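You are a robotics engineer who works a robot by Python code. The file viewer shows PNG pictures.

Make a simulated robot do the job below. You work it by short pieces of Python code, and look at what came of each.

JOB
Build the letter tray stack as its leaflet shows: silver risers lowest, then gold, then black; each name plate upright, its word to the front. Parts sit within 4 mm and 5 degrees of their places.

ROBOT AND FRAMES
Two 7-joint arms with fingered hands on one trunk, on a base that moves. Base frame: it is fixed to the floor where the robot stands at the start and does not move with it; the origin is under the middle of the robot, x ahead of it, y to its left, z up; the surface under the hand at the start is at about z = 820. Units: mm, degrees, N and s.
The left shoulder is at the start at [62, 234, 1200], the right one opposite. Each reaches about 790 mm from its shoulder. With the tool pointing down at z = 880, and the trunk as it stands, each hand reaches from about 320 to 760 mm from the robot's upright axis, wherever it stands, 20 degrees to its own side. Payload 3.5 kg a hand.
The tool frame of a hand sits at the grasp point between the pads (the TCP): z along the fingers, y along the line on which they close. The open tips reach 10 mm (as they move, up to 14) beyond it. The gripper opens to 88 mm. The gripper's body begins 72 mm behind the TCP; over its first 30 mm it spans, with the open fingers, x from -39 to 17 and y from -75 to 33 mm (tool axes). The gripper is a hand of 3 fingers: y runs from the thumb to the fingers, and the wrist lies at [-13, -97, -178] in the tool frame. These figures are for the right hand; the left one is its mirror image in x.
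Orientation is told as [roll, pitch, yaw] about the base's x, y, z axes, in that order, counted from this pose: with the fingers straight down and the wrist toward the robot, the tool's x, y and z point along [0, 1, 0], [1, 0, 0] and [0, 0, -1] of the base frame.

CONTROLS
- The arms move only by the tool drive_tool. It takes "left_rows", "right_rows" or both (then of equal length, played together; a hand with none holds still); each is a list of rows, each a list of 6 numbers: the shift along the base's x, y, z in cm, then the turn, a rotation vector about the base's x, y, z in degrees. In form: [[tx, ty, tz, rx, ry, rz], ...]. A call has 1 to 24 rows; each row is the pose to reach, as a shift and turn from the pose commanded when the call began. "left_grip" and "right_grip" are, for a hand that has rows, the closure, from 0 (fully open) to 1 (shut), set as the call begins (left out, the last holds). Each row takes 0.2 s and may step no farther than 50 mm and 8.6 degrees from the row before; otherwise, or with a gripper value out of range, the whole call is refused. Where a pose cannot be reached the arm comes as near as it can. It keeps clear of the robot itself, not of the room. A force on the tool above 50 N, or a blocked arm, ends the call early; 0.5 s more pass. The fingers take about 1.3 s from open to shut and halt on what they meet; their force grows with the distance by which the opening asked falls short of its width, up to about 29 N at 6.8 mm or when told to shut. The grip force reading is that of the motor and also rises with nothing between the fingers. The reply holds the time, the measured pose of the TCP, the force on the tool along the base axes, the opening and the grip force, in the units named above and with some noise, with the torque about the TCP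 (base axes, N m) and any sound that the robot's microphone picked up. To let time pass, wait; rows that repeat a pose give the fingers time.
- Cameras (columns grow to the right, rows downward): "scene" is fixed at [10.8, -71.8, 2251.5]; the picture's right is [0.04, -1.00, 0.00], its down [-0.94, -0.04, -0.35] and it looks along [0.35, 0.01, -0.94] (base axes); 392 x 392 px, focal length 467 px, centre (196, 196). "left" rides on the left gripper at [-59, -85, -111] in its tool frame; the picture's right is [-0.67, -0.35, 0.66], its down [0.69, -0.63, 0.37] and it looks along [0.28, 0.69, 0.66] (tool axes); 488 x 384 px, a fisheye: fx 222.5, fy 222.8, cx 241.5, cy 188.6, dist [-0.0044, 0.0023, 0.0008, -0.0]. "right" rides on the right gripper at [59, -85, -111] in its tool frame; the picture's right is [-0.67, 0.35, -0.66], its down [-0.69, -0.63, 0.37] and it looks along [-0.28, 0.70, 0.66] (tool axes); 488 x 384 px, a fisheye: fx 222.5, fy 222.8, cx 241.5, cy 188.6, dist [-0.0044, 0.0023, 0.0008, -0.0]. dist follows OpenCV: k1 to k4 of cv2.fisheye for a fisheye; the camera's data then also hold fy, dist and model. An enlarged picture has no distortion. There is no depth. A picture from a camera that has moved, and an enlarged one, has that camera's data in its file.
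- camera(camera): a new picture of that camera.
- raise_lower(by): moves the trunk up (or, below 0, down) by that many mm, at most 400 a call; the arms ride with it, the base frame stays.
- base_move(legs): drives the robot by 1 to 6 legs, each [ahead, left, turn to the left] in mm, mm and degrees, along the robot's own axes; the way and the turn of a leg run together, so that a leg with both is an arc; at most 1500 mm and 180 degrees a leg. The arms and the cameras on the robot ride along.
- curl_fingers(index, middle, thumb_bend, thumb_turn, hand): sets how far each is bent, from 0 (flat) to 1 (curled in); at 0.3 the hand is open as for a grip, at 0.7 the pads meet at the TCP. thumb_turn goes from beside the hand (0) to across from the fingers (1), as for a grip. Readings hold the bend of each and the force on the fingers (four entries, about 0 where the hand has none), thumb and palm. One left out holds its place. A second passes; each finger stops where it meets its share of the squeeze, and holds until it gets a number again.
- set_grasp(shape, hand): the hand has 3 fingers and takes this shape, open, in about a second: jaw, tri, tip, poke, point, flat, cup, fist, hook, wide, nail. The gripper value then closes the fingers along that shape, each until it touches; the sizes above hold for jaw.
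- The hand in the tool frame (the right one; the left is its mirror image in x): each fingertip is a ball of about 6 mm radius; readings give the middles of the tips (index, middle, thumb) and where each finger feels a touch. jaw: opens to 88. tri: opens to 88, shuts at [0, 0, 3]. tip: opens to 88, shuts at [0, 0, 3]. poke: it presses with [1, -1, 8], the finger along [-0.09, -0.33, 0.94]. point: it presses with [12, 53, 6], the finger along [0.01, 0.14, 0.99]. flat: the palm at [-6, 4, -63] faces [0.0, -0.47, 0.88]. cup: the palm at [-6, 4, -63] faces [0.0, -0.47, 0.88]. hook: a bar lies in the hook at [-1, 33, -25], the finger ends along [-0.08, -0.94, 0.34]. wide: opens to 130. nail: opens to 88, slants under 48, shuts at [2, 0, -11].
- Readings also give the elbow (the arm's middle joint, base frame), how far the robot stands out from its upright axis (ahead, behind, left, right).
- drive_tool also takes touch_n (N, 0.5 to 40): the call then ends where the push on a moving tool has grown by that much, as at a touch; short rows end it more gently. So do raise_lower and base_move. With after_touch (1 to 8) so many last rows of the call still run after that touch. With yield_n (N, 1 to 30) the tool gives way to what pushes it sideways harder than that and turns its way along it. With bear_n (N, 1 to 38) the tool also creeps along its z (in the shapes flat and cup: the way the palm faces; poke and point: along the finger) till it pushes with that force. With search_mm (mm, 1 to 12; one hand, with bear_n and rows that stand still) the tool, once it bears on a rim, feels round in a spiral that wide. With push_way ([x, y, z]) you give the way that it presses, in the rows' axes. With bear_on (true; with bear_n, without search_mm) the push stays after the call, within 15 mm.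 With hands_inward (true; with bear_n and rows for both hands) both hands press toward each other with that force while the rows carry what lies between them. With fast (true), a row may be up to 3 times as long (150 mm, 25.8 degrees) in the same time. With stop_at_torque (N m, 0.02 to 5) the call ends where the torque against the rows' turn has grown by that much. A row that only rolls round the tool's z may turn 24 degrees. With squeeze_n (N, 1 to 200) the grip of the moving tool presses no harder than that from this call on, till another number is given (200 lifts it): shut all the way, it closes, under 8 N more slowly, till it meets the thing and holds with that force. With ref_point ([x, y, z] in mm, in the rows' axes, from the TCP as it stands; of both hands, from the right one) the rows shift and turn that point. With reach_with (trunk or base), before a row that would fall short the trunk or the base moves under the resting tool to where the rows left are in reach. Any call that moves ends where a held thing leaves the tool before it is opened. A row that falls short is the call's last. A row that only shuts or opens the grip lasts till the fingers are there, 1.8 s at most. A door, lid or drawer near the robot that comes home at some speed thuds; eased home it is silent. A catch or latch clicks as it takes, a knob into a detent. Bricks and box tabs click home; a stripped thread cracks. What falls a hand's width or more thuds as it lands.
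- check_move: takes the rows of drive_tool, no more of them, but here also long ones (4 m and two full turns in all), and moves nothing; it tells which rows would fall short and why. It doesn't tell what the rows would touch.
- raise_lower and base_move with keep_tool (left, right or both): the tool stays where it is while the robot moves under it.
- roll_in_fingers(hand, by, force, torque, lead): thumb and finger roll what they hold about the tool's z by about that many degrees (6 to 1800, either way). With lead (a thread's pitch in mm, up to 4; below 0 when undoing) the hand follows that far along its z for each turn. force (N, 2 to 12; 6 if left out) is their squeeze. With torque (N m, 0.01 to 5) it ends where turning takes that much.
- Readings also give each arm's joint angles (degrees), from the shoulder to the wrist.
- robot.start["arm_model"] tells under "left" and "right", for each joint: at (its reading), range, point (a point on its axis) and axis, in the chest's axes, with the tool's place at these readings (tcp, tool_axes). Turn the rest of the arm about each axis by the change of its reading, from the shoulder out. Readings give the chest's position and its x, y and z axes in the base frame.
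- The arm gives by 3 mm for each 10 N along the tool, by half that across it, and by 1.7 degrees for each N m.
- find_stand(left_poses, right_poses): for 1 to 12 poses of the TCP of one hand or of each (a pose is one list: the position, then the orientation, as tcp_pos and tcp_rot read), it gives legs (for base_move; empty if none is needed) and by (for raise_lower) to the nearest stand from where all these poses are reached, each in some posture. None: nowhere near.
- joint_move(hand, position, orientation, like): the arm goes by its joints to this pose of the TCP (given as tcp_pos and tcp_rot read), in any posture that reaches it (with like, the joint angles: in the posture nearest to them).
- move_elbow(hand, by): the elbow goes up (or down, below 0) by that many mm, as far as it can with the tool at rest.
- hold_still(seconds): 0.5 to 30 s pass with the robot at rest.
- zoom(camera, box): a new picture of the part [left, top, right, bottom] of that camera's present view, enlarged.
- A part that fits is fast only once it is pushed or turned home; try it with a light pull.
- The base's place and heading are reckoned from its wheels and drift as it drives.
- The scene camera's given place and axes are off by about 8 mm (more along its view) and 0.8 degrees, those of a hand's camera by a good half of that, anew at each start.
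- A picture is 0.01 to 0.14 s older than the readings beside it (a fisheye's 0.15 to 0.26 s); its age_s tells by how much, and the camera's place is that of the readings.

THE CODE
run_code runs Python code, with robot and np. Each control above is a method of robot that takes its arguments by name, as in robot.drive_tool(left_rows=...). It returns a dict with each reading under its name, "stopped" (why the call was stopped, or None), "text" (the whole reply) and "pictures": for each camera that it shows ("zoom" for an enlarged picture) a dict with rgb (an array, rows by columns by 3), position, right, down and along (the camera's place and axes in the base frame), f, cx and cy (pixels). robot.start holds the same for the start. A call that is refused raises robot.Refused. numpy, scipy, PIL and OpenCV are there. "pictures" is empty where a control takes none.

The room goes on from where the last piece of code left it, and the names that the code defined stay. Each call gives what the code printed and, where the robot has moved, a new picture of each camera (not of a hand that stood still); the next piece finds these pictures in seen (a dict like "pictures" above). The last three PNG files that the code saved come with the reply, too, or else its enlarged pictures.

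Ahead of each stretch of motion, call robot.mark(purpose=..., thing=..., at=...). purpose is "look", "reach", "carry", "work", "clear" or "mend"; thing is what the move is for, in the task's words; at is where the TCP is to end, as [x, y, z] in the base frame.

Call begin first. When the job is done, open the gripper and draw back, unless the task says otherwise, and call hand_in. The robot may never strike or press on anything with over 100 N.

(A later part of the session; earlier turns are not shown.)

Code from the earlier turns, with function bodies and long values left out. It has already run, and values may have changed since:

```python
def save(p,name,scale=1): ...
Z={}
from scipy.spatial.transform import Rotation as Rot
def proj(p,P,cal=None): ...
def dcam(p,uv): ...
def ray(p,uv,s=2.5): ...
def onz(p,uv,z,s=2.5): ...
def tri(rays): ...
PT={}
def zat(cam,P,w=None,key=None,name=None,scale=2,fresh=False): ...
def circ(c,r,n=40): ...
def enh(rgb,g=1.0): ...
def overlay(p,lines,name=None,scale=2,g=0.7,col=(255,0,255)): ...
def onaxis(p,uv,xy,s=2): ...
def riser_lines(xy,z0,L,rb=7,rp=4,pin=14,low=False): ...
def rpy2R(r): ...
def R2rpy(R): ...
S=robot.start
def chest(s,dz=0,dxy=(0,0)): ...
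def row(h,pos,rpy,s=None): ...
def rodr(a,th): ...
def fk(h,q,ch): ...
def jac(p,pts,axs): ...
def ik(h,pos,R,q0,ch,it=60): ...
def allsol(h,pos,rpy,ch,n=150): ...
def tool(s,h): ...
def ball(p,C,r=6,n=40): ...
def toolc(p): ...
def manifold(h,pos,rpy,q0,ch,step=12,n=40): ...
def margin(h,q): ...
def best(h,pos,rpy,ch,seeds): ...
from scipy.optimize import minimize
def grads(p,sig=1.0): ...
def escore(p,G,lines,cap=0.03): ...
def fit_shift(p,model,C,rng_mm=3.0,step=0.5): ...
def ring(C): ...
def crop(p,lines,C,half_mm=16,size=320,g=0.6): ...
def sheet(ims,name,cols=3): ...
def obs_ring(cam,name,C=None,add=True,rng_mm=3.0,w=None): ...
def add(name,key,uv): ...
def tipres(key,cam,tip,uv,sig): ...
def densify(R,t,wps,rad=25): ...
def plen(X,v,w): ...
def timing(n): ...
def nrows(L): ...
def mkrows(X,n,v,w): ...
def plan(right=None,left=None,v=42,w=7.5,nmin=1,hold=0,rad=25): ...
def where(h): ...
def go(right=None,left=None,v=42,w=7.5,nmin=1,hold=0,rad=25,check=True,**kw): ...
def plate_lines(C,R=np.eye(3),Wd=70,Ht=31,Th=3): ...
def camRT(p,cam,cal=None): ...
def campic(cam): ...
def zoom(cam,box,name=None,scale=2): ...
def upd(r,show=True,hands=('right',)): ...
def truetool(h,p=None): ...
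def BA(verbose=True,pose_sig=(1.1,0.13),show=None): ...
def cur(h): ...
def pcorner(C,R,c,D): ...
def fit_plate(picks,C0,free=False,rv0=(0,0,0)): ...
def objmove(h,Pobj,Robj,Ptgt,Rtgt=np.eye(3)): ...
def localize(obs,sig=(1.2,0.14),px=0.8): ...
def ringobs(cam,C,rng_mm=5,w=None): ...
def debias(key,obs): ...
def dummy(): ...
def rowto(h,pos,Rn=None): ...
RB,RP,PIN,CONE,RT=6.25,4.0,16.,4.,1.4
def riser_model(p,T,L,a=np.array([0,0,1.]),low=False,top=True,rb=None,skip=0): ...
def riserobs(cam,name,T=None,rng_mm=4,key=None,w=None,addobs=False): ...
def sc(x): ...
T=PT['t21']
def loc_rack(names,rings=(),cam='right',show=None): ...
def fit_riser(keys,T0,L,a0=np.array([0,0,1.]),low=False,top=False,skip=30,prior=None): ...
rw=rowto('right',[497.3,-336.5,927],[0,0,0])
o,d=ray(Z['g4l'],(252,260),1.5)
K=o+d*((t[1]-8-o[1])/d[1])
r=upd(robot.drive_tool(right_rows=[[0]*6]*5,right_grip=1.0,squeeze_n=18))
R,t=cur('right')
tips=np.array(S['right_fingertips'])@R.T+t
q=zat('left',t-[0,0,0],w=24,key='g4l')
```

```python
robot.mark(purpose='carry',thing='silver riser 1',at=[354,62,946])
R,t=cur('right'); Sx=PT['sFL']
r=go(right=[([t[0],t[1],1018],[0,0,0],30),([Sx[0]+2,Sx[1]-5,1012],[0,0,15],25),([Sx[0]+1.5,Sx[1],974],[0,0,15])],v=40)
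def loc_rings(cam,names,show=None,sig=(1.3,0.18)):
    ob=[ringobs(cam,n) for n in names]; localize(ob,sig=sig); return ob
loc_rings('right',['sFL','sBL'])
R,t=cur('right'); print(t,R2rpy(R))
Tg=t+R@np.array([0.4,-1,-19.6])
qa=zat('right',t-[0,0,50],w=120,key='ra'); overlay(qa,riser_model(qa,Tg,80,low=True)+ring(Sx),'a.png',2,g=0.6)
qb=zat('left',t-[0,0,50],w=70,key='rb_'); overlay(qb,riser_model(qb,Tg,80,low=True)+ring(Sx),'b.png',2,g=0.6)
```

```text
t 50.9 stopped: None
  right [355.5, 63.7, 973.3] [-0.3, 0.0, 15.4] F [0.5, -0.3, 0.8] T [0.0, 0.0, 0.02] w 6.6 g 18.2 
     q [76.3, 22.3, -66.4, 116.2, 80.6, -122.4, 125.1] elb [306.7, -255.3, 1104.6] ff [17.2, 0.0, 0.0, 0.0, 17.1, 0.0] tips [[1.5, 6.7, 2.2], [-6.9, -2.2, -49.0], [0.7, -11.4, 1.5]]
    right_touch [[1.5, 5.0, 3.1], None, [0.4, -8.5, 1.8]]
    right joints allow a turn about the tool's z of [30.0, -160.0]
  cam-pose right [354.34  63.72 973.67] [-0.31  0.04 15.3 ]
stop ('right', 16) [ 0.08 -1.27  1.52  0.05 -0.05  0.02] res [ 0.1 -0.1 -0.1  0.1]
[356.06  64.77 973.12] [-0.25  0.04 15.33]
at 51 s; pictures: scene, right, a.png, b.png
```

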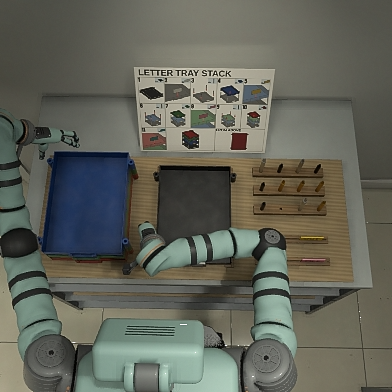

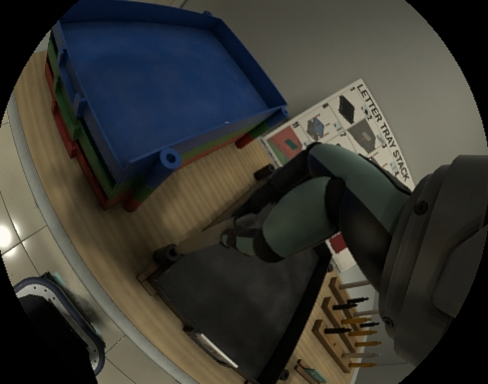

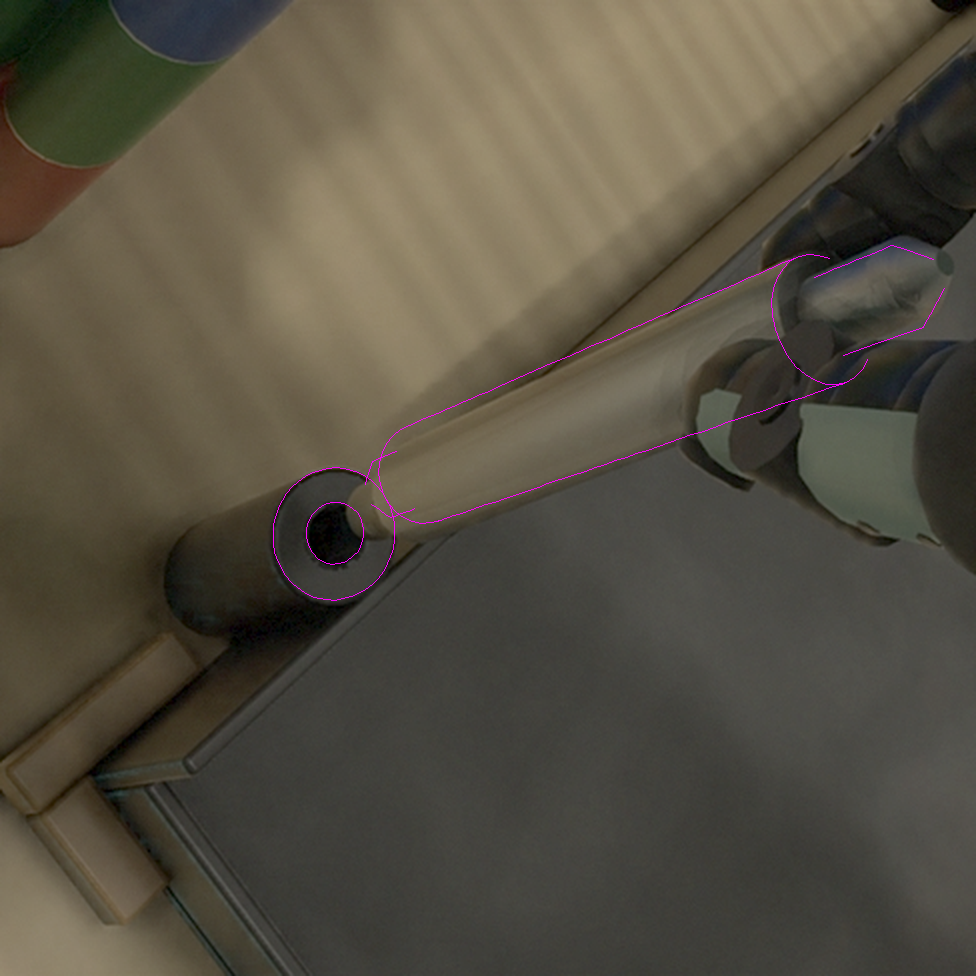

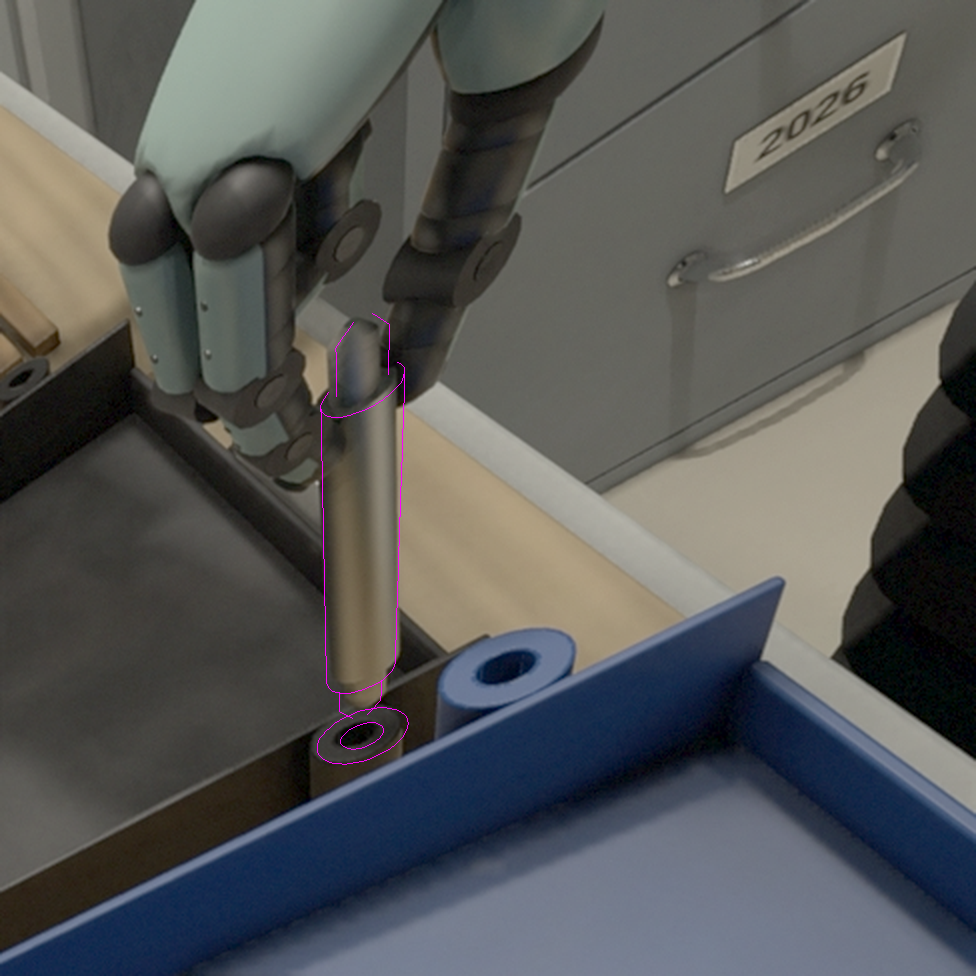

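```python
def ring_debias(key,C):
    q=Z[key]; Cn,x=fit_shift(q,ring,C,2.0); d=proj(q,Cn)-proj(q,C); q['cx']+=d[0]; q['cy']+=d[1]; return x
def fit_riser(keys,T0,L,a0=np.array([0,0,1.]),low=True,top=True,skip=0):
    M0=T0-a0*(PIN+L*0.5)
    def un(x):
        a=a0+np.array([x[3],x[4],0])/40; a/=np.linalg.norm(a); return M0+x[:3]+a*(PIN+L*0.5),a
    x=np.zeros(5)
    for sig,st in ((6.0,1.5),(3.0,0.7),(1.2,0.3)):
        Gs={k:grads(Z[k],sig) for k in keys}
        def f(x):
            T,a=un(x); return -sum(escore(Z[k],Gs[k],riser_model(Z[k],T,L,a,low,top,skip=skip),cap=0.03/sig) for k in keys)
        x=minimize(f,x,method='Nelder-Mead',options=dict(xatol=0.03,fatol=1e-5,initial_simplex=np.vstack([x,x+np.eye(5)*st]),maxfev=350)).x
    return un(x)
def show_riser(keys,T,L,a,Sx,name,low=True,size=560):
    ims=[]
    for k in keys:
        q=Z[k]; ls=riser_model(q,T,L,a,low)+ring(Sx); uv=np.vstack([proj(q,l) for l in ls]); c=(uv.max(0)+uv.min(0))/2; h=(uv.max(0)-uv.min(0)).max()*0.58
        sc=size/(2*h); im=overlay(q,ls,None,sc,0.6); u,v=(c*sc-size/2).astype(int); ims.append(im.crop((u,v,u+size,v+size)))
    sheet(ims,name,3)
def tiltdeg(a): return np.degrees(np.arctan2(a[:2],a[2]))
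loc_rings('left',['sFL','sBL','bFR','bBR','sBR'])
loc_rings('right',['sFL','sBL','bFR','sFR'])
R,t=cur('right'); Tg=t+R@np.array([0.4,-1,-19.6])
print(ring_debias('ra',Sx),ring_debias('rb_',Sx))
Tr,ar=fit_riser(['ra','rb_'],Tg,80)
Bt=Tr-ar*112; print('top',Tr,'tilt',tiltdeg(ar),'tip-socket',Bt-Sx,'in tool',(Tr-t)@R,ar@R)
show_riser(['ra','rb_'],Tr,80,ar,Sx,'a.png')
```

```text
stop ('left', 6) [ 0.75 -0.43 -2.68 -0.26 -0.05  0.07] res [-0.3  0.7  0.4  0.8  0.5 -0.5 -0.1 -0.6 -0.5 -0. ]
stop ('right', 16) [-0.63 -1.15  2.    0.07  0.05 -0.01] res [ 0.2  0.1  0.1  0.4 -0.2 -0.2 -0.  -0.3]
[-0.04 -0.06] [-0.22  0.09]
top [355.48  65.48 993.15] tilt [1.74 0.19] tip-socket [-1.19  3.14 11.69] in tool [  0.61  -0.51 -20.66] [-0.01  0.03 -1.  ]
at 51 s; pictures: a.png
```

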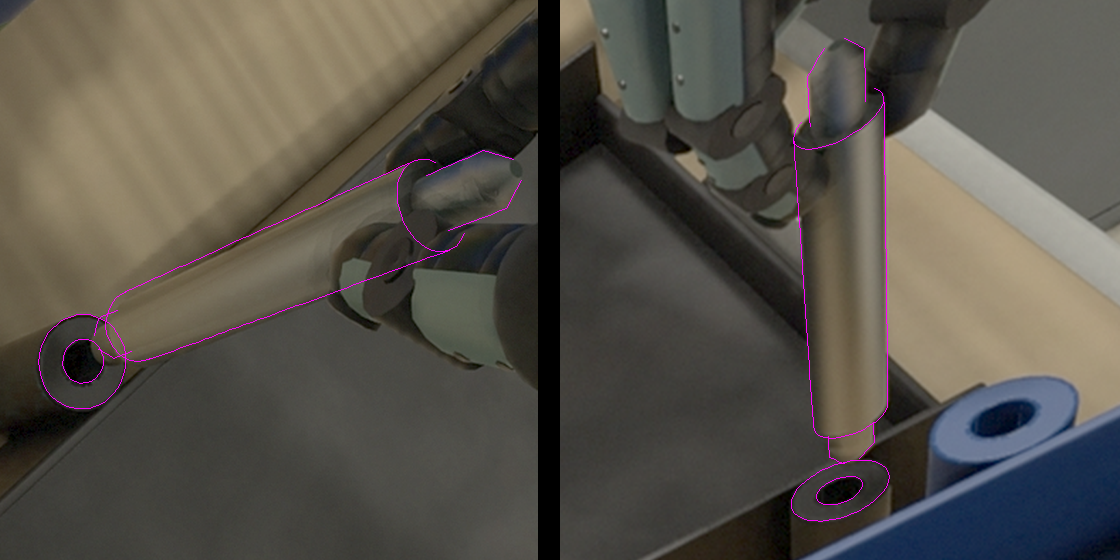

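```python
def alignR(a):
    v=np.cross(a,[0,0,1.]); return Rot.from_rotvec(v/np.linalg.norm(v)*np.arcsin(np.linalg.norm(v))).as_matrix()
def insert_rows(Bt,a,Sx,hs):
    R,t=cur('right'); dR=alignR(a)
    return [rowto('right',Sx+[0,0,h]+dR@(t-Bt),dR@R) for h in hs]
h0=Bt[2]-Sx[2]
rows=insert_rows(Bt,ar,Sx,[h0-3,5,2,-1,-4,-8,-12,-15,-17,-19])
R,t=cur('right'); INR=((Tr-t)@R,ar@R); z_home=t[2]-h0-16
robot.mark(purpose='carry',thing='silver riser 1',at=[357,62,z_home])
r=upd(robot.drive_tool(right_rows=rows,touch_n=5)); where('right'); print('home z',z_home)
def look_riser(Sx,L,name='a.png',lr=('sFL','sBL','bFR','bBR','sBR'),fit=True):
    loc_rings('left',[n for n in lr if not (isinstance(n,str) and np.linalg.norm(PT[n]-Sx)<1)])
    R,t=cur('right'); Tg=t+R@INR[0]; ag=R@INR[1]
    zat('right',t-[0,0,L/2],w=120,key='ra'); zat('left',t-[0,0,L/2],w=70,key='rb_')
    show_riser(['ra','rb_'],Sx+[0,0,L+16],L,np.array([0,0,1.]),Sx,name,low=False)
look_riser(Sx,80)
```

```text
t 52.8 stopped: stopped in row 7 (right hand): the force on the tool changed by as much as was asked; the commanded pose now lies on the row's line, as far along as the tool got
  right [354.4, 58.3, 962.0] [-0.8, -1.6, 15.4] F [-0.3, -0.2, 1.7] T [0.01, 0.01, 0.02] w 6.6 g 17.7 
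     q [74.4, 23.0, -68.1, 117.9, 76.7, -121.9, 125.3] elb [303.9, -261.2, 1096.6] ff [17.7, 0.1, 0.0, 0.0, 17.5, 0.0] tips [[1.5, 6.7, 2.2], [-6.9, -2.2, -49.0], [1.3, -11.0, 2.0]]
    right_touch [[1.2, 5.1, 3.4], None, [1.1, -7.8, 2.6]]
    right joints allow a turn about the tool's z of [30.0, -180.0]
    stopped in row 7 (right hand) the force on the tool changed by as much as was asked; the commanded pose now lies on the row's line, as far along as the tool got
  cam-pose right [354.11  57.01 959.73] [-0.91 -1.58 15.3 ]
home z 944.7976563460849
stop ('left', 7) [ 0.75 -0.59 -3.08 -0.25 -0.01  0.04] res [-0.   0.9  0.4 -0.   0.  -0.9 -0.4  0.2]
at 53 s; pictures: scene, right, a.png
```

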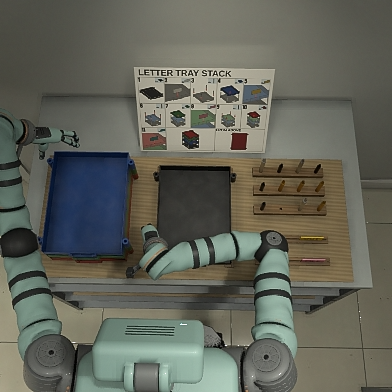

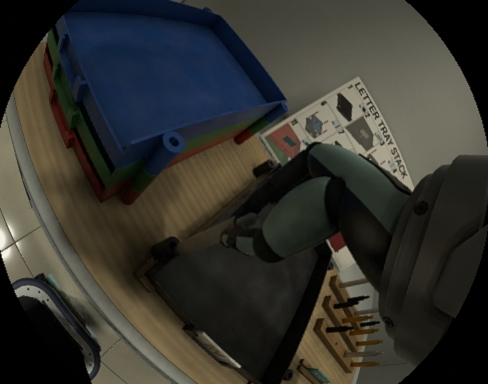

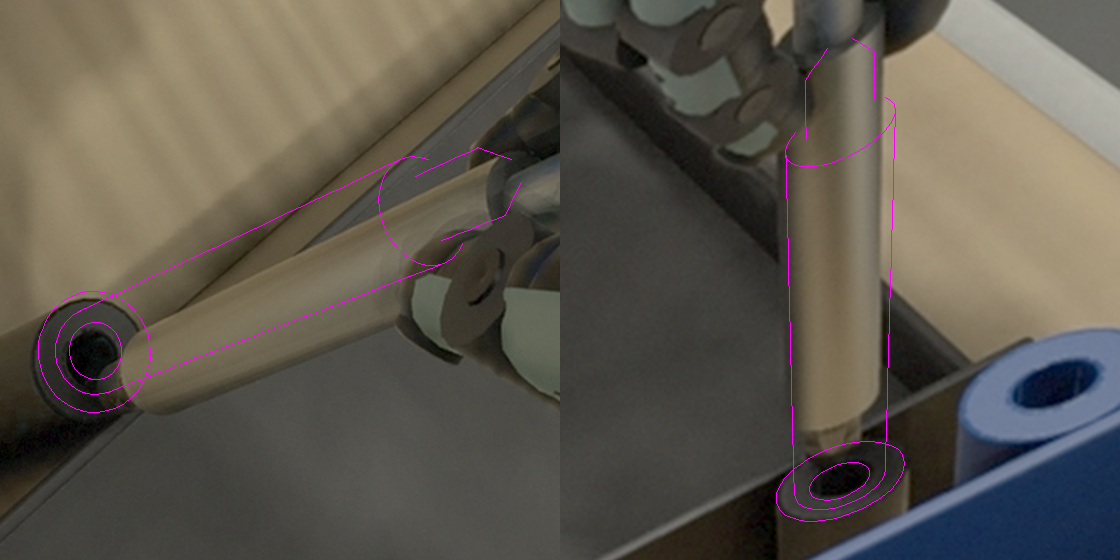

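```python
def measure_riser(Sx,L,lr,rr,name='a.png',wl=70):
    loc_rings('left',lr); loc_rings('right',rr)
    R,t=cur('right'); Tg=t+R@INR[0]; ag=R@INR[1]
    zat('right',t-[0,0,L/2+8],w=120 if L>50 else 105,key='ra'); zat('left',t-[0,0,L/2+8],w=wl,key='rb_')
    print('debias',ring_debias('ra',Sx),ring_debias('rb_',Sx))
    best=None
    for da in [(0,0),(.03,0),(-.03,0),(0,.03),(0,-.03)]:
        a0=ag+[da[0],da[1],0]; a0/=np.linalg.norm(a0); P0=Tg-22*ag+22*a0
        T_,a_=fit_riser(['ra','rb_'],P0,L,a0)
        sc=sum(escore(Z[k],grads(Z[k],1.2),riser_model(Z[k],T_,L,a_,True),cap=0.02) for k in ['ra','rb_'])
        print('  ',round(sc*1000,2),T_-a_*(L+32)-Sx,tiltdeg(a_))
        if best is None or sc>best[0]: best=(sc,T_,a_)
    _,Tr,ar=best; Bt=Tr-ar*(L+32)
    print('tool',t,R2rpy(R),'tilt',tiltdeg(ar),'tip-socket',Bt-Sx,'in tool',(Tr-t)@R,np.round(ar@R,3))
    show_riser(['ra','rb_'],Tr,L,ar,Sx,name)
    return Tr,ar,Bt
print(rows[-1])
Tr,ar,Bt=measure_riser(Sx,80,['sBL','bFR','bBR','sBR'],['sFL','sBL','bFR','sFR'])
```

```text
[-0.1578, -0.3446, -3.061, 0.1923, -1.7389, -0.0]
stop ('left', 7) [ 0.94 -0.27 -2.99 -0.22 -0.03 -0.  ] res [-0.2  0.8  0.4 -0.   0.2 -0.6 -0.4  0.1]
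stop ('right', 17) [ 0.65 -0.4   0.    0.16 -0.    0.07] res [-0.   0.8  0.3  0.4 -0.  -0.5 -0.2 -0.6]
debias [ 0.08 -0.  ] [-0.31  0.23]
   22.07 [-1.98 -5.39  1.13] [0.66 1.08]
   25.23 [-1.25 -5.67 -0.08] [0.95 1.03]
   25.21 [-1.22 -5.69 -0.02] [0.89 1.06]
   25.19 [-1.31 -5.66 -0.04] [1.04 1.01]
   24.12 [-1.16 -5.62  0.83] [0.84 0.98]
tool [354.8   57.36 960.4 ] [-0.8  -1.7  15.35] tilt [0.95 1.03] tip-socket [-1.25 -5.67 -0.08] in tool [  0.87  -0.01 -21.02] [-0.    0.05 -1.  ]
at 53 s; pictures: a.png
```

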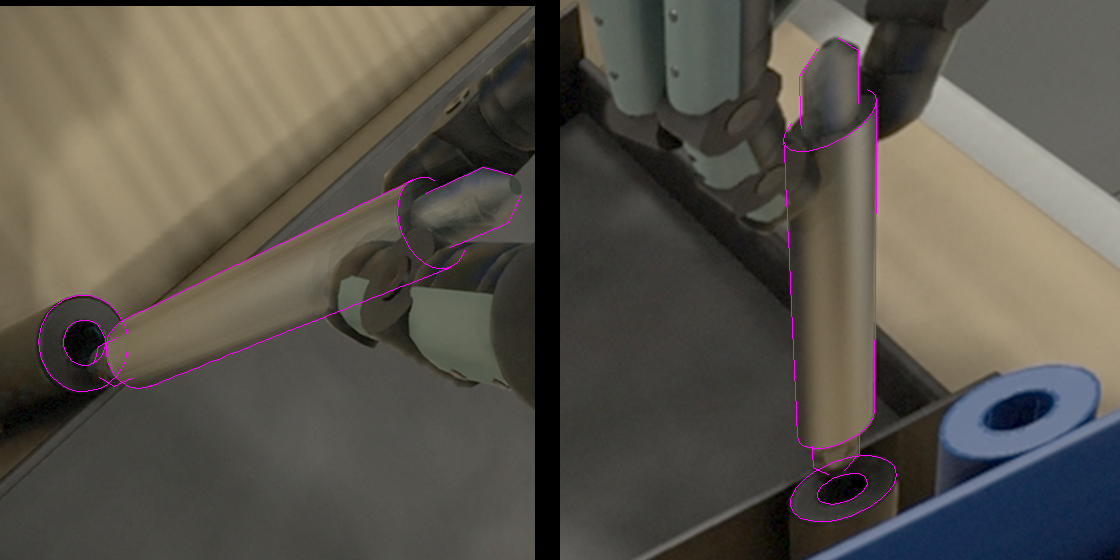

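```python
R,t=cur('right'); INR=((Tr-t)@R,ar@R)
robot.mark(purpose='mend',thing='silver riser 1, tip over the hole',at=[356,63,963])
r=upd(robot.drive_tool(right_rows=[[0,0.05,0.3,0,0,0],[0.08,0.35,0.5,0,0,0],[0.12,0.53,0.45,0,0,0],[0.12,0.55,0.35,0,0,0]]))
Tr,ar,Bt=measure_riser(Sx,80,['sBL','bFR','bBR','sBR'],['sFL','sBL','bFR','sFR'])
```

```text
t 53.6 stopped: None
  right [354.8, 64.0, 964.2] [-0.8, -1.6, 15.4] F [1.0, -0.5, -0.2] T [0.0, 0.0, -0.02] w 6.6 g 18.1 
     q [75.2, 22.0, -68.0, 116.7, 77.1, -122.1, 125.4] elb [303.2, -256.0, 1099.0] ff [17.5, 0.0, 0.1, 0.0, 17.5, 0.0] tips [[1.5, 6.7, 2.2], [-6.9, -2.2, -49.0], [1.3, -11.0, 2.0]]
    right_touch [[1.8, 5.1, 3.1], None, [2.0, -7.8, 2.9]]
    right joints allow a turn about the tool's z of [30.0, -170.0]
stop ('left', 8) [ 0.28 -0.58 -2.56 -0.25 -0.01  0.06] res [-0.   0.8  0.4 -0.  -0.1 -0.7 -0.3  0.2]
stop ('right', 18) [ 1.81  1.62 -0.03  0.18  0.1  -0.11] res [ 0.1  0.6  0.2  0.  -0.  -0.2 -0.2 -0.4]
debias [-0.02 -0.1 ] [-0.16  0.21]
   22.36 [-0.18  0.38  3.98] [0.53 0.38]
   24.88 [-0.7  -0.93  3.39] [0.77 1.13]
   21.42 [0.21 1.29 5.65] [ 0.04 -0.75]
   22.36 [-0.11  0.33  3.99] [0.38 0.47]
   21.38 [0.3  1.7  6.05] [-0.08 -1.1 ]
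tool [354.87  62.33 964.31] [-0.85 -1.7  15.39] tilt [0.77 1.13] tip-socket [-0.7  -0.93  3.39] in tool [  0.79   0.1  -20.57] [ 0.    0.05 -1.  ]
at 54 s; pictures: scene, right, a.png
```

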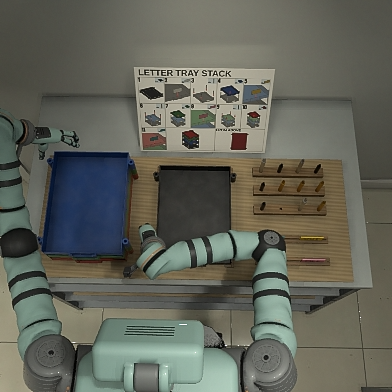

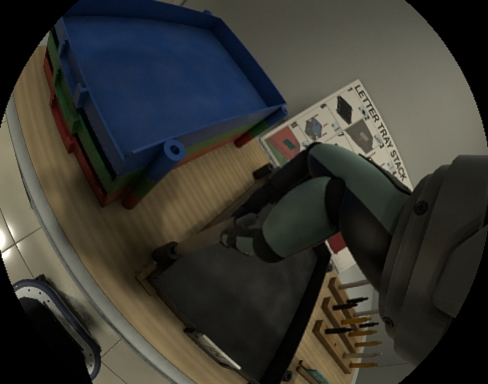

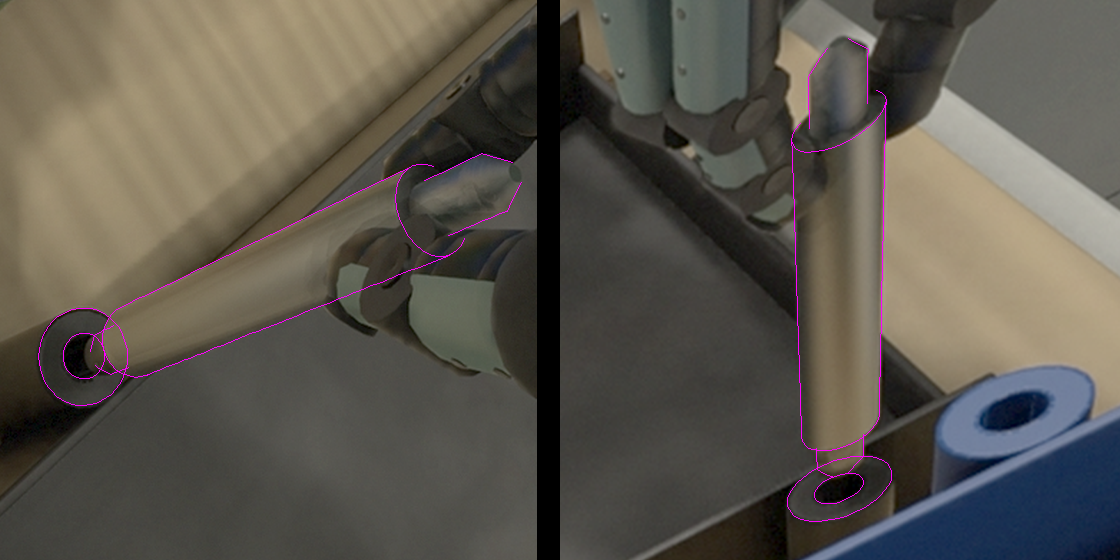

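```python
R,t=cur('right'); INR=((Tr-t)@R,ar@R); z_home=t[2]-(Bt[2]-Sx[2])-16
robot.mark(purpose='carry',thing='silver riser 1',at=[355,62.5,z_home])
r=upd(robot.drive_tool(right_rows=[[0.03,0.03,-d/10,0,0,0] for d in [2,5,8,12,16,19,21,23]],touch_n=5)); where('right'); print('home z',z_home)
look_riser(Sx,80)
```

```text
t 55.9 stopped: stopped in row 8 (right hand): the force on the tool changed by as much as was asked; the commanded pose now lies on the row's line, as far along as the tool got
  right [354.8, 63.6, 945.7] [-0.8, -1.6, 15.4] F [-0.6, -0.2, 1.2] T [0.01, 0.04, 0.0] w 6.6 g 18.2 
     q [72.9, 21.8, -69.5, 115.9, 73.0, -119.7, 123.7] elb [300.2, -258.6, 1086.7] ff [17.5, 0.0, 0.1, 0.1, 17.7, 0.1] tips [[1.5, 6.7, 2.2], [-6.9, -2.2, -49.0], [1.3, -11.0, 2.0]]
    right_touch [[1.1, 5.5, 3.1], None, [1.2, -8.4, 2.0]]
    right joints allow a turn about the tool's z of [30.0, -180.0]
    stopped in row 8 (right hand) the force on the tool changed by as much as was asked; the commanded pose now lies on the row's line, as far along as the tool got
  cam-pose right [355.76  63.08 944.6 ] [-0.8  -1.56 15.34]
home z 944.9240935550656
stop ('left', 8) [ 0.79 -0.31 -2.67 -0.23 -0.02 -0.01] res [-0.   0.7  0.4 -0.   0.1 -0.6 -0.4  0.2]
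at 56 s; pictures: scene, right, a.png
```

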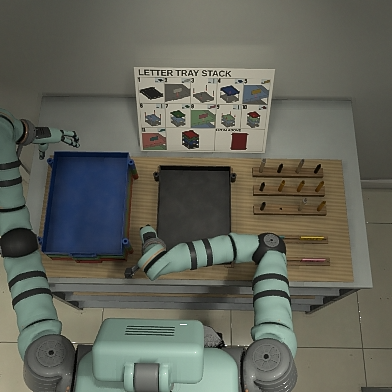

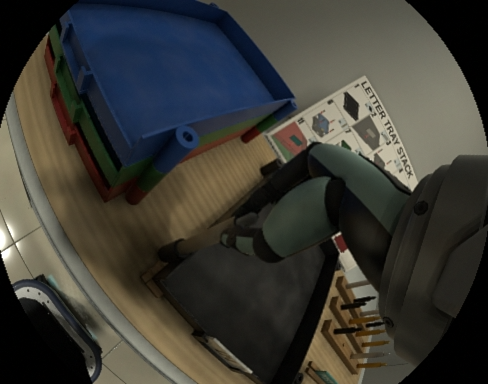

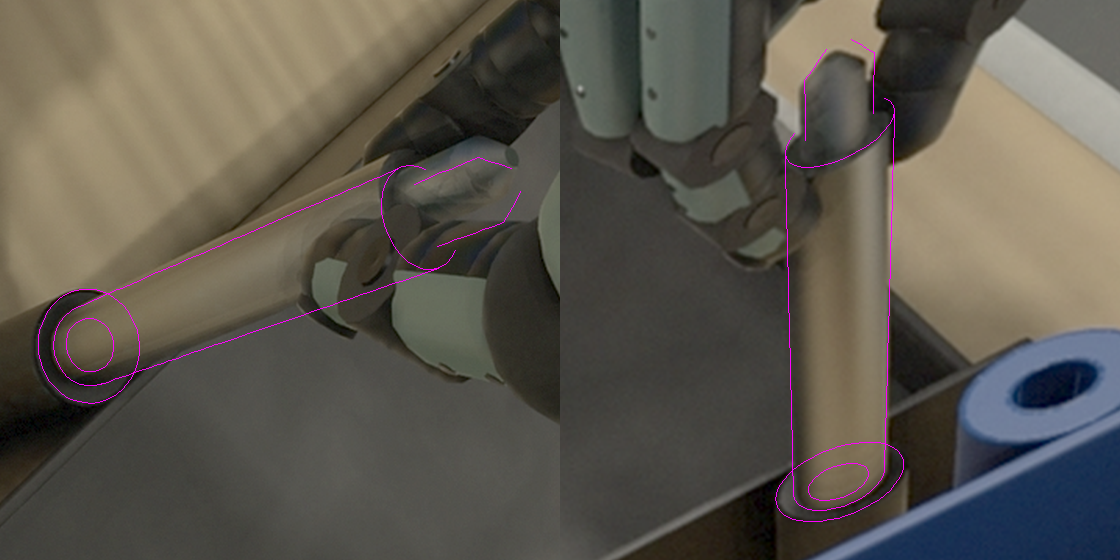

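```python
robot.mark(purpose='work',thing='silver riser 1, press home and check',at=[354,62,944])
r=upd(robot.drive_tool(right_rows=[[-0.06,-0.06,-d/10,0,0,0] for d in [2,4,6,8,10]],touch_n=14)); where('right')
r=upd(robot.drive_tool(right_rows=[[0,0,d/10,0,0,0] for d in [2,4,6,6,6]],touch_n=8)); where('right')
look_riser(Sx,80)
```

```text
t 57.4 stopped: stopped in row 5 (right hand): the force on the tool changed by as much as was asked; the commanded pose now lies on the row's line, as far along as the tool got
  right [355.1, 63.7, 945.2] [-0.8, -1.9, 15.3] F [-0.1, -0.5, 2.8] T [0.01, 0.04, 0.01] w 6.8 g 17.7 
     q [72.8, 21.7, -69.6, 115.9, 72.5, -119.6, 123.6] elb [297.0, -255.6, 1085.9] ff [18.2, 0.0, 0.0, 0.0, 18.5, 0.1] tips [[1.5, 6.7, 2.2], [-6.9, -2.2, -49.0], [1.3, -11.0, 2.0]]
    right_touch [[-0.3, 5.3, 3.3], None, [0.2, -7.5, 1.8]]
    right joints allow a turn about the tool's z of [30.0, -190.0]
    stopped in row 5 (right hand) the force on the tool changed by as much as was asked; the commanded pose now lies on the row's line, as far along as the tool got
  cam-pose right [357.11  63.56 944.1 ] [-0.79 -1.9  15.27]
t 58.5 stopped: None
  right [354.8, 63.0, 951.0] [-0.8, -1.9, 15.3] F [0.9, 0.2, 0.0] T [0.02, 0.01, 0.0] w 6.8 g 17.7 
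     q [73.3, 21.8, -69.3, 116.4, 73.6, -120.5, 124.3] elb [303.0, -260.1, 1087.1] ff [17.2, 0.0, 0.0, 0.0, 17.2, 0.0] tips [[1.5, 6.7, 2.2], [-6.9, -2.2, -49.0], [0.9, -11.3, 1.4]]
    left_mean force [-0.24, 0.0, 0.21]
    right_mean force [0.31, 0.56, -0.21]
    right_touch [[1.0, 3.0, 2.4], None, [0.7, -7.7, 2.2]]
    right joints allow a turn about the tool's z of [30.0, -180.0]
  cam-pose right [354.14  63.4  947.94] [-0.84 -1.83 15.32]
stop ('left', 9) [ 0.42 -0.59 -2.84 -0.24 -0.02  0.07] res [-0.1  0.8  0.4 -0.   0.  -0.8 -0.3  0.2]
at 59 s; pictures: scene, right, a.png
```

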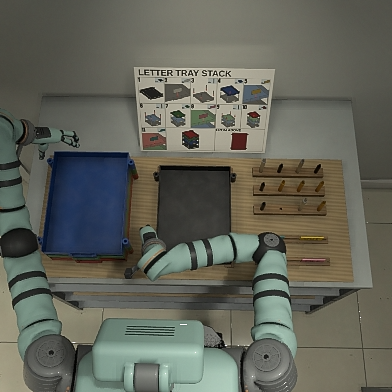

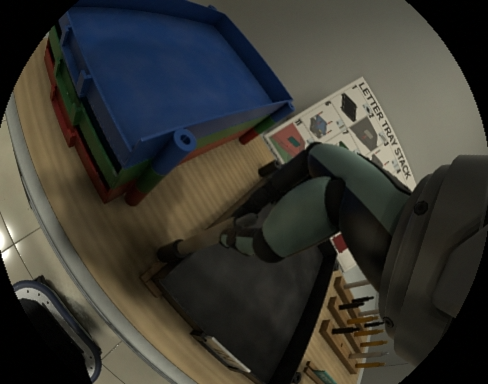

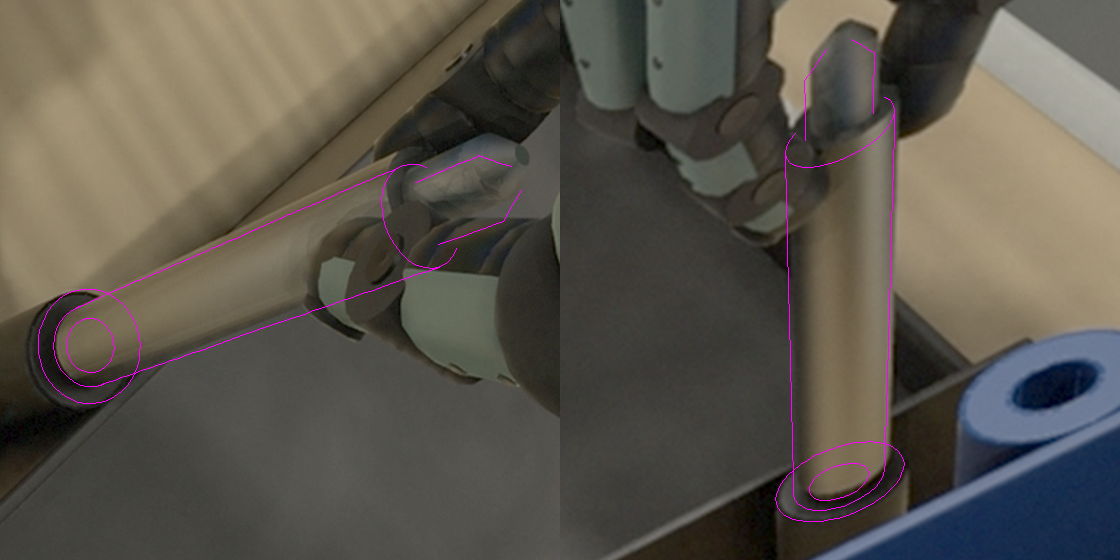

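```python
def go(right=None,left=None,v=42,w=7.5,nmin=1,hold=0,rad=25,check=True,tail=None,pre=0,show=True,**kw):
    "tail: the last steps straight down (mm), taken slowly; pre: rows at rest first"
    def up(wp): return wp if (wp is None or not tail) else wp[:-1]+[(np.array(wp[-1][0],float)+[0,0,sum(tail)],wp[-1][1])]
    rows=plan(up(right),up(left),v,w,nmin,0,rad)
    for k in rows:
        for d in (tail or []): x=list(rows[k][-1]); x[2]=round(x[2]-d/10,4); rows[k].append(x)
        rows[k]=[[0.]*6]*pre+rows[k]+[rows[k][-1]]*hold
    n=len(list(rows.values())[0])
    if n>24: raise RuntimeError(f'{n} rows')
    if check:
        c=robot.check_move(**rows)['text']
        if 'every row is in reach' not in c: print(c); raise RuntimeError('not in reach')
    hs=[k[:-5] for k in rows]
    r=upd(robot.drive_tool(**rows,**kw),show,hands=hs)
    return r
robot.mark(purpose='work',thing='silver riser 1, seat it',at=[354,62,945])
r=upd(robot.drive_tool(right_rows=[[-0.03,-0.06,-d/10,0,0,0] for d in [3,5,7,9]],touch_n=4))
robot.mark(purpose='reach',thing='silver riser 2',at=[629,-277,923])
R,t=cur('right'); T=PT['t00']
r=go(right=[(t+[0,0,52],None,25),([T[0]-10,T[1]+10,985],[0,0,0],25),([T[0]+0.7,T[1],923.5],[0,0,0])],pre=3,tail=[6,4,2],right_grip=0.62)
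INRACK=['t00','t01','t02','t03','t10','t11','t12','t13','t20','t22','t23']
R,t=loc_rack(['t00','t01','t10'],['sBR']); print('riser in tool',(T-[0,0,23]-t)@R)
q=zat('right',t-[0,0,20],w=130,key='g4'); a=overlay(q,riser_model(q,T,80),None,1.2,g=0.6)
loc_rings('left',['sBL','bFR','bBR','sBR']); q=zat('left',PT['sFL']+[0,0,48],w=60,key='g4l'); b=overlay(q,riser_model(q,PT['sFL']+[0,0,96],80),None,1.2,g=0.6); sheet([a,b],'a.png')
```

```text
t 59.9 stopped: stopped in row 4 (right hand): the force on the tool changed by as much as was asked; the commanded pose now lies on the row's line, as far along as the tool got
  right [354.0, 63.4, 945.2] [-0.8, -1.9, 15.3] F [0.1, -0.6, 0.2] T [0.03, -0.01, -0.01] w 6.8 g 17.9 
     q [72.8, 21.8, -69.7, 116.3, 72.8, -120.1, 124.1] elb [300.2, -256.7, 1087.1] ff [17.5, 0.0, 0.0, 0.0, 17.5, 0.0] tips [[1.5, 6.7, 2.2], [-6.9, -2.2, -49.0], [0.9, -11.3, 1.4]]
    right_touch [[0.6, 4.4, 3.2], None, [1.3, -8.0, 1.3]]
    right joints allow a turn about the tool's z of [30.0, -180.0]
    stopped in row 4 (right hand) the force on the tool changed by as much as was asked; the commanded pose now lies on the row's line, as far along as the tool got
t 65.8 stopped: None
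  right [626.0, -277.4, 924.8] [-0.1, 0.3, 0.1] F [-0.4, 0.4, 0.4] T [0.02, 0.0, 0.01] w 32.6 g 0.0 
     q [62.0, 46.0, -43.8, 67.5, 69.6, -72.2, 50.3] elb [257.6, -392.2, 1096.9] ff [0.0, 0.1, 0.0, 0.1, 0.0, 0.1] tips [[-0.2, 22.9, 3.2], [-7.7, -3.1, -39.9], [0.0, -23.5, 2.2]]
    right joints allow a turn about the tool's z of [80.0, -50.0]
stop ('right', 23) [ 0.76  0.32 -0.61 -0.08 -0.09  0.04] res [ 0.4  0.3 -0.4  1.   0.8 -0.7 -0.7 -0.1]
true tool [ 626.97 -276.35  923.9 ] [-0.09  0.38 -0.02]
riser in tool [-0.96  1.4   3.74]
stop ('left', 11) [ 0.04 -0.98 -1.05 -0.28 -0.08  0.08] res [-0.3  0.5  0.3 -0.   0.1 -0.7 -0.1  0.4]
at 66 s; pictures: scene, right, a.png
```

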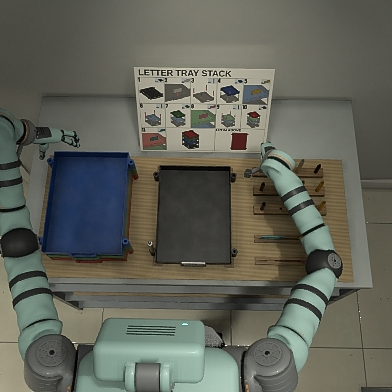

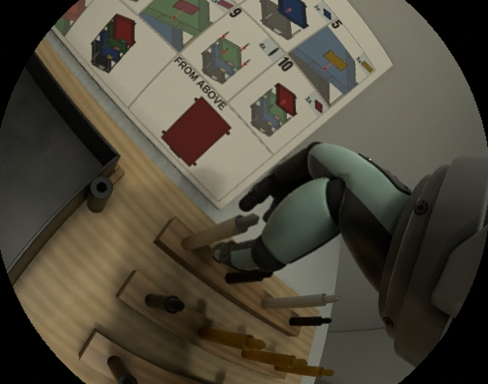

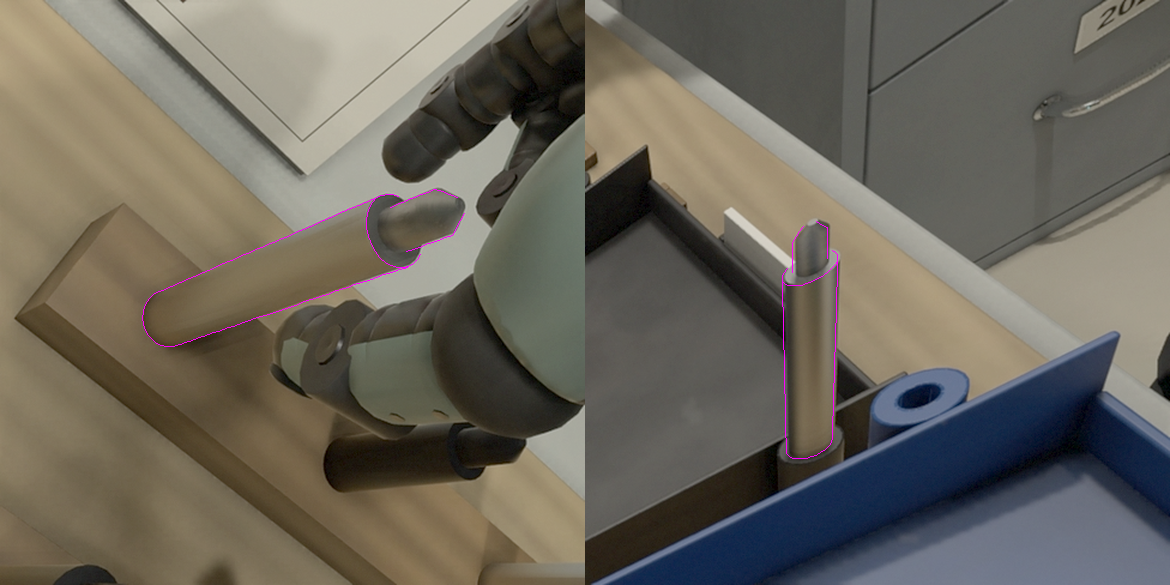

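```python
INR0=(np.array([0.8,0.1,-20.3]),np.array([0,0.045,-1.])/np.linalg.norm([0,0.045,-1.]))
def pinch(name):
    R,t=cur('right'); G=PT[name]-[0,0,23]; e=(G-t)@R-[0.5,-0.8,3.4]; d=R@e/10
    r=upd(robot.drive_tool(right_rows=[list(d)+[0,0,0]]*5,right_grip=1.0,squeeze_n=18),False)
    print('pinch shift',d*10,'ff',r['right_finger forces'],r['right_fingertips'],r['right_contact_force'])
    ff=r['right_finger forces']; assert ff[0]>10 and ff[4]>10
    return R,t+d*10
def hover_pose(Sx,L,yaw,gap=7):
    R=rpy2R([0,0,yaw]); R=alignR(R@INR[1])@R
    tipt=INR[0]-INR[1]*(L+32)
    return Sx+[0,0,gap]-R@tipt,R
def measure_riser(Sx,L,lr,rr,name='a.png',wl=70,size=480):
    loc_rings('left',lr); loc_rings('right',rr)
    R,t=cur('right'); Tg=t+R@INR[0]; ag=R@INR[1]
    zat('right',t-[0,0,L/2+8],w=120 if L>50 else 105,key='ra'); zat('left',t-[0,0,L/2+8],w=wl,key='rb_')
    print('debias',ring_debias('ra',Sx),ring_debias('rb_',Sx))
    res=[]
    for da in [(0,0),(.03,0),(-.03,0),(0,.03),(0,-.03)]:
        a0=ag+[da[0],da[1],0]; a0/=np.linalg.norm(a0); P0=Tg-22*ag+22*a0
        T_,a_=fit_riser(['ra','rb_'],P0,L,a0)
        res.append((sum(escore(Z[k],grads(Z[k],1.2),riser_model(Z[k],T_,L,a_,True),cap=0.02) for k in ['ra','rb_']),T_,a_))
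    res.sort(key=lambda x:-x[0])
    for sc,T_,a_ in res[:3]: print('  ',round(sc*1000,2),T_-a_*(L+32)-Sx,tiltdeg(a_))
    _,Tr,ar=res[0]; Bt=Tr-ar*(L+32)
    print('tool',t,R2rpy(R),'tilt',tiltdeg(ar),'tip-socket',Bt-Sx,'in tool',(Tr-t)@R,(ar@R*57.3)[:2])
    show_riser(['ra','rb_'],Tr,L,ar,Sx,name,size=size)
    return Tr,ar,Bt
R,t=pinch('t00'); INR=INR0; Sx=PT['sBL']
tp,Rn=hover_pose(Sx,80,15)
robot.mark(purpose='carry',thing='silver riser 2',at=(tp-[0,0,23]).tolist())
R,t=cur('right')
r=go(right=[([t[0],t[1],995],None,28),([tp[0],tp[1],995],Rn,20),(tp,Rn)],tail=[6,4,2])
Tr,ar,Bt=measure_riser(Sx,80,['sBL','bFR','bBR','sBR'],['sBL','bBR'])
```

```text
pinch shift [ 2.19 -1.46 -0.35] ff [14.7, 0.0, 0.0, 0.0, 14.7, 0.1] [[1.7, 4.5, 3.3], [-7.6, -3.7, -41.6], [-0.7, -15.0, 1.6]] [-0.2, 0.2, 0.1]
t 71.5 stopped: None
  right [603.5, 62.6, 971.5] [0.1, -2.7, 14.9] F [0.2, -0.7, 0.1] T [-0.01, 0.04, 0.02] w 3.0 g 18.1 
     q [81.6, 11.3, -53.1, 54.2, 61.6, -77.8, 64.1] elb [308.4, -193.8, 1127.5] ff [17.8, 0.0, 0.0, 0.0, 17.0, 0.0] tips [[1.5, 5.0, 3.6], [-6.7, -2.1, -49.9], [2.3, -13.2, 2.3]]
    right_touch [[0.9, 2.7, 3.8], None, [0.9, -8.8, 3.2]]
    right joints allow a turn about the tool's z of [40.0, -50.0]
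stop ('left', 12) [-0.25 -0.03 -1.94 -0.22 -0.    0.07] res [ 0.   0.4  0.3 -0.  -0.2 -0.4 -0.1  0.2]
stop ('right', 25) [ 0.76  0.31 -0.17 -0.05  0.02  0.01] res [-0.   0.1  0.1 -0. ]
debias [-0.21 -0.04] [-0.1   0.16]
   25.21 [0.16 2.55 8.25] [-1.63 -2.04]
   25.19 [0.2  2.5  8.33] [-1.68 -1.97]
   25.19 [0.18 2.54 8.33] [-1.66 -2.01]
tool [603.39  62.04 969.8 ] [ 0.12 -2.51 14.91] tilt [-1.63 -2.04] tip-socket [0.16 2.55 8.25] in tool [ -0.71  -3.18 -20.1 ] [-1.43  0.41]
at 71 s; pictures: scene, right, a.png
```

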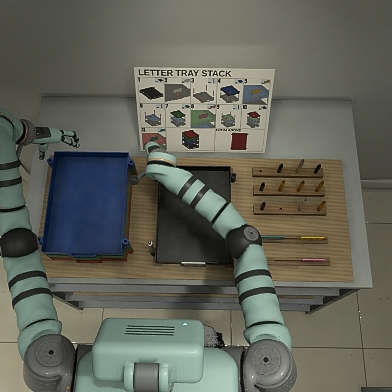

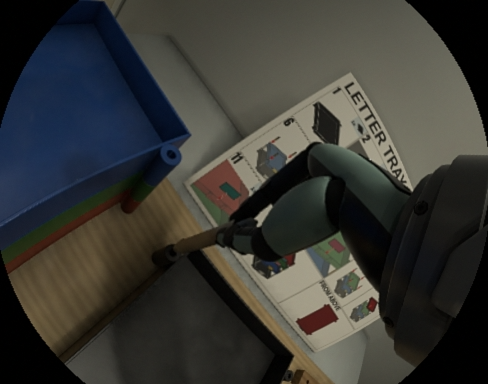

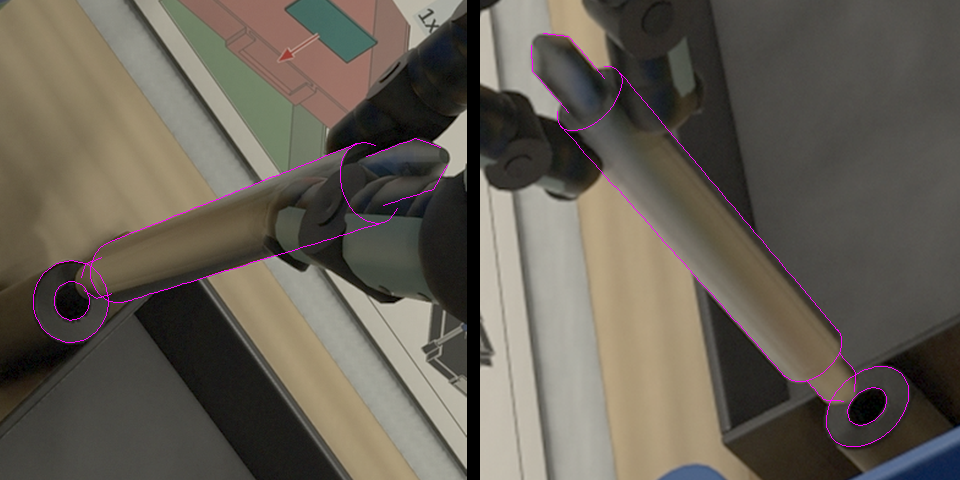

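```python
def insert_riser(Tr,ar,Bt,Sx,L,label,touch=4.5):
    global INR
    R,t=cur('right'); INR=((Tr-t)@R,ar@R); h0=Bt[2]-Sx[2]; rv=Rot.from_matrix(alignR(ar)).as_rotvec()
    rows=[]
    for h,f in [(max(h0-2,4),0),(2.5,0),(0,0),(-3,0),(-6,.4),(-10,.8),(-13.5,1),(-16,1),(-18,1),(-20,1),(-22,1)]:
        dR=Rot.from_rotvec(rv*f).as_matrix(); rows.append(rowto('right',Sx+[0,0,h]+dR@(t-Bt),dR@R))
    zh=t[2]-h0-16
    robot.mark(purpose='carry',thing=label,at=[float(Sx[0]),float(Sx[1]),float(zh)])
    r=upd(robot.drive_tool(right_rows=rows,touch_n=touch),False)
    R,t=cur('right'); print(r['stopped'],'\n tcp',r['right_tcp_pos'],t,R2rpy(R),'home z',round(zh,1),'F',r['right_contact_force'],r['right_fingertips'])
    return (r['right_tcp_pos'][2]+t[2])/2-zh
def look_riser(Sx,L,lr,name='a.png',size=400):
    loc_rings('left',lr)
    R,t=cur('right'); zat('right',t-[0,0,L/2],w=120,key='ra'); zat('left',t-[0,0,L/2],w=70,key='rb_')
    show_riser(['ra','rb_'],Sx+[0,0,L+16],L,np.array([0,0,1.]),Sx,name,low=False,size=size)
print(insert_riser(Tr,ar,Bt,Sx,80,'silver riser 2'))
look_riser(Sx,80,['bFR','bBR','sBR'])
```

```text
stopped in row 6 (right hand): the force on the tool changed by as much as was asked; the commanded pose now lies on the row's line, as far along as the tool got 
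 tcp [603.3, 60.1, 961.3] [604.46  58.08 960.94] [-0.29 -2.19 14.85] home z 945.5 F [-0.5, 0.4, -0.1] [[1.6, -0.8, 2.1], [-6.7, -2.1, -49.9], [-0.1, -6.6, 1.0]]
15.572316525367228
stop ('left', 12) [-0.18  0.04 -1.69 -0.17 -0.02  0.09] res [ 0.4  0.1 -0.2 -0.2 -0.1  0.4]
at 76 s; pictures: scene, right, a.png
```

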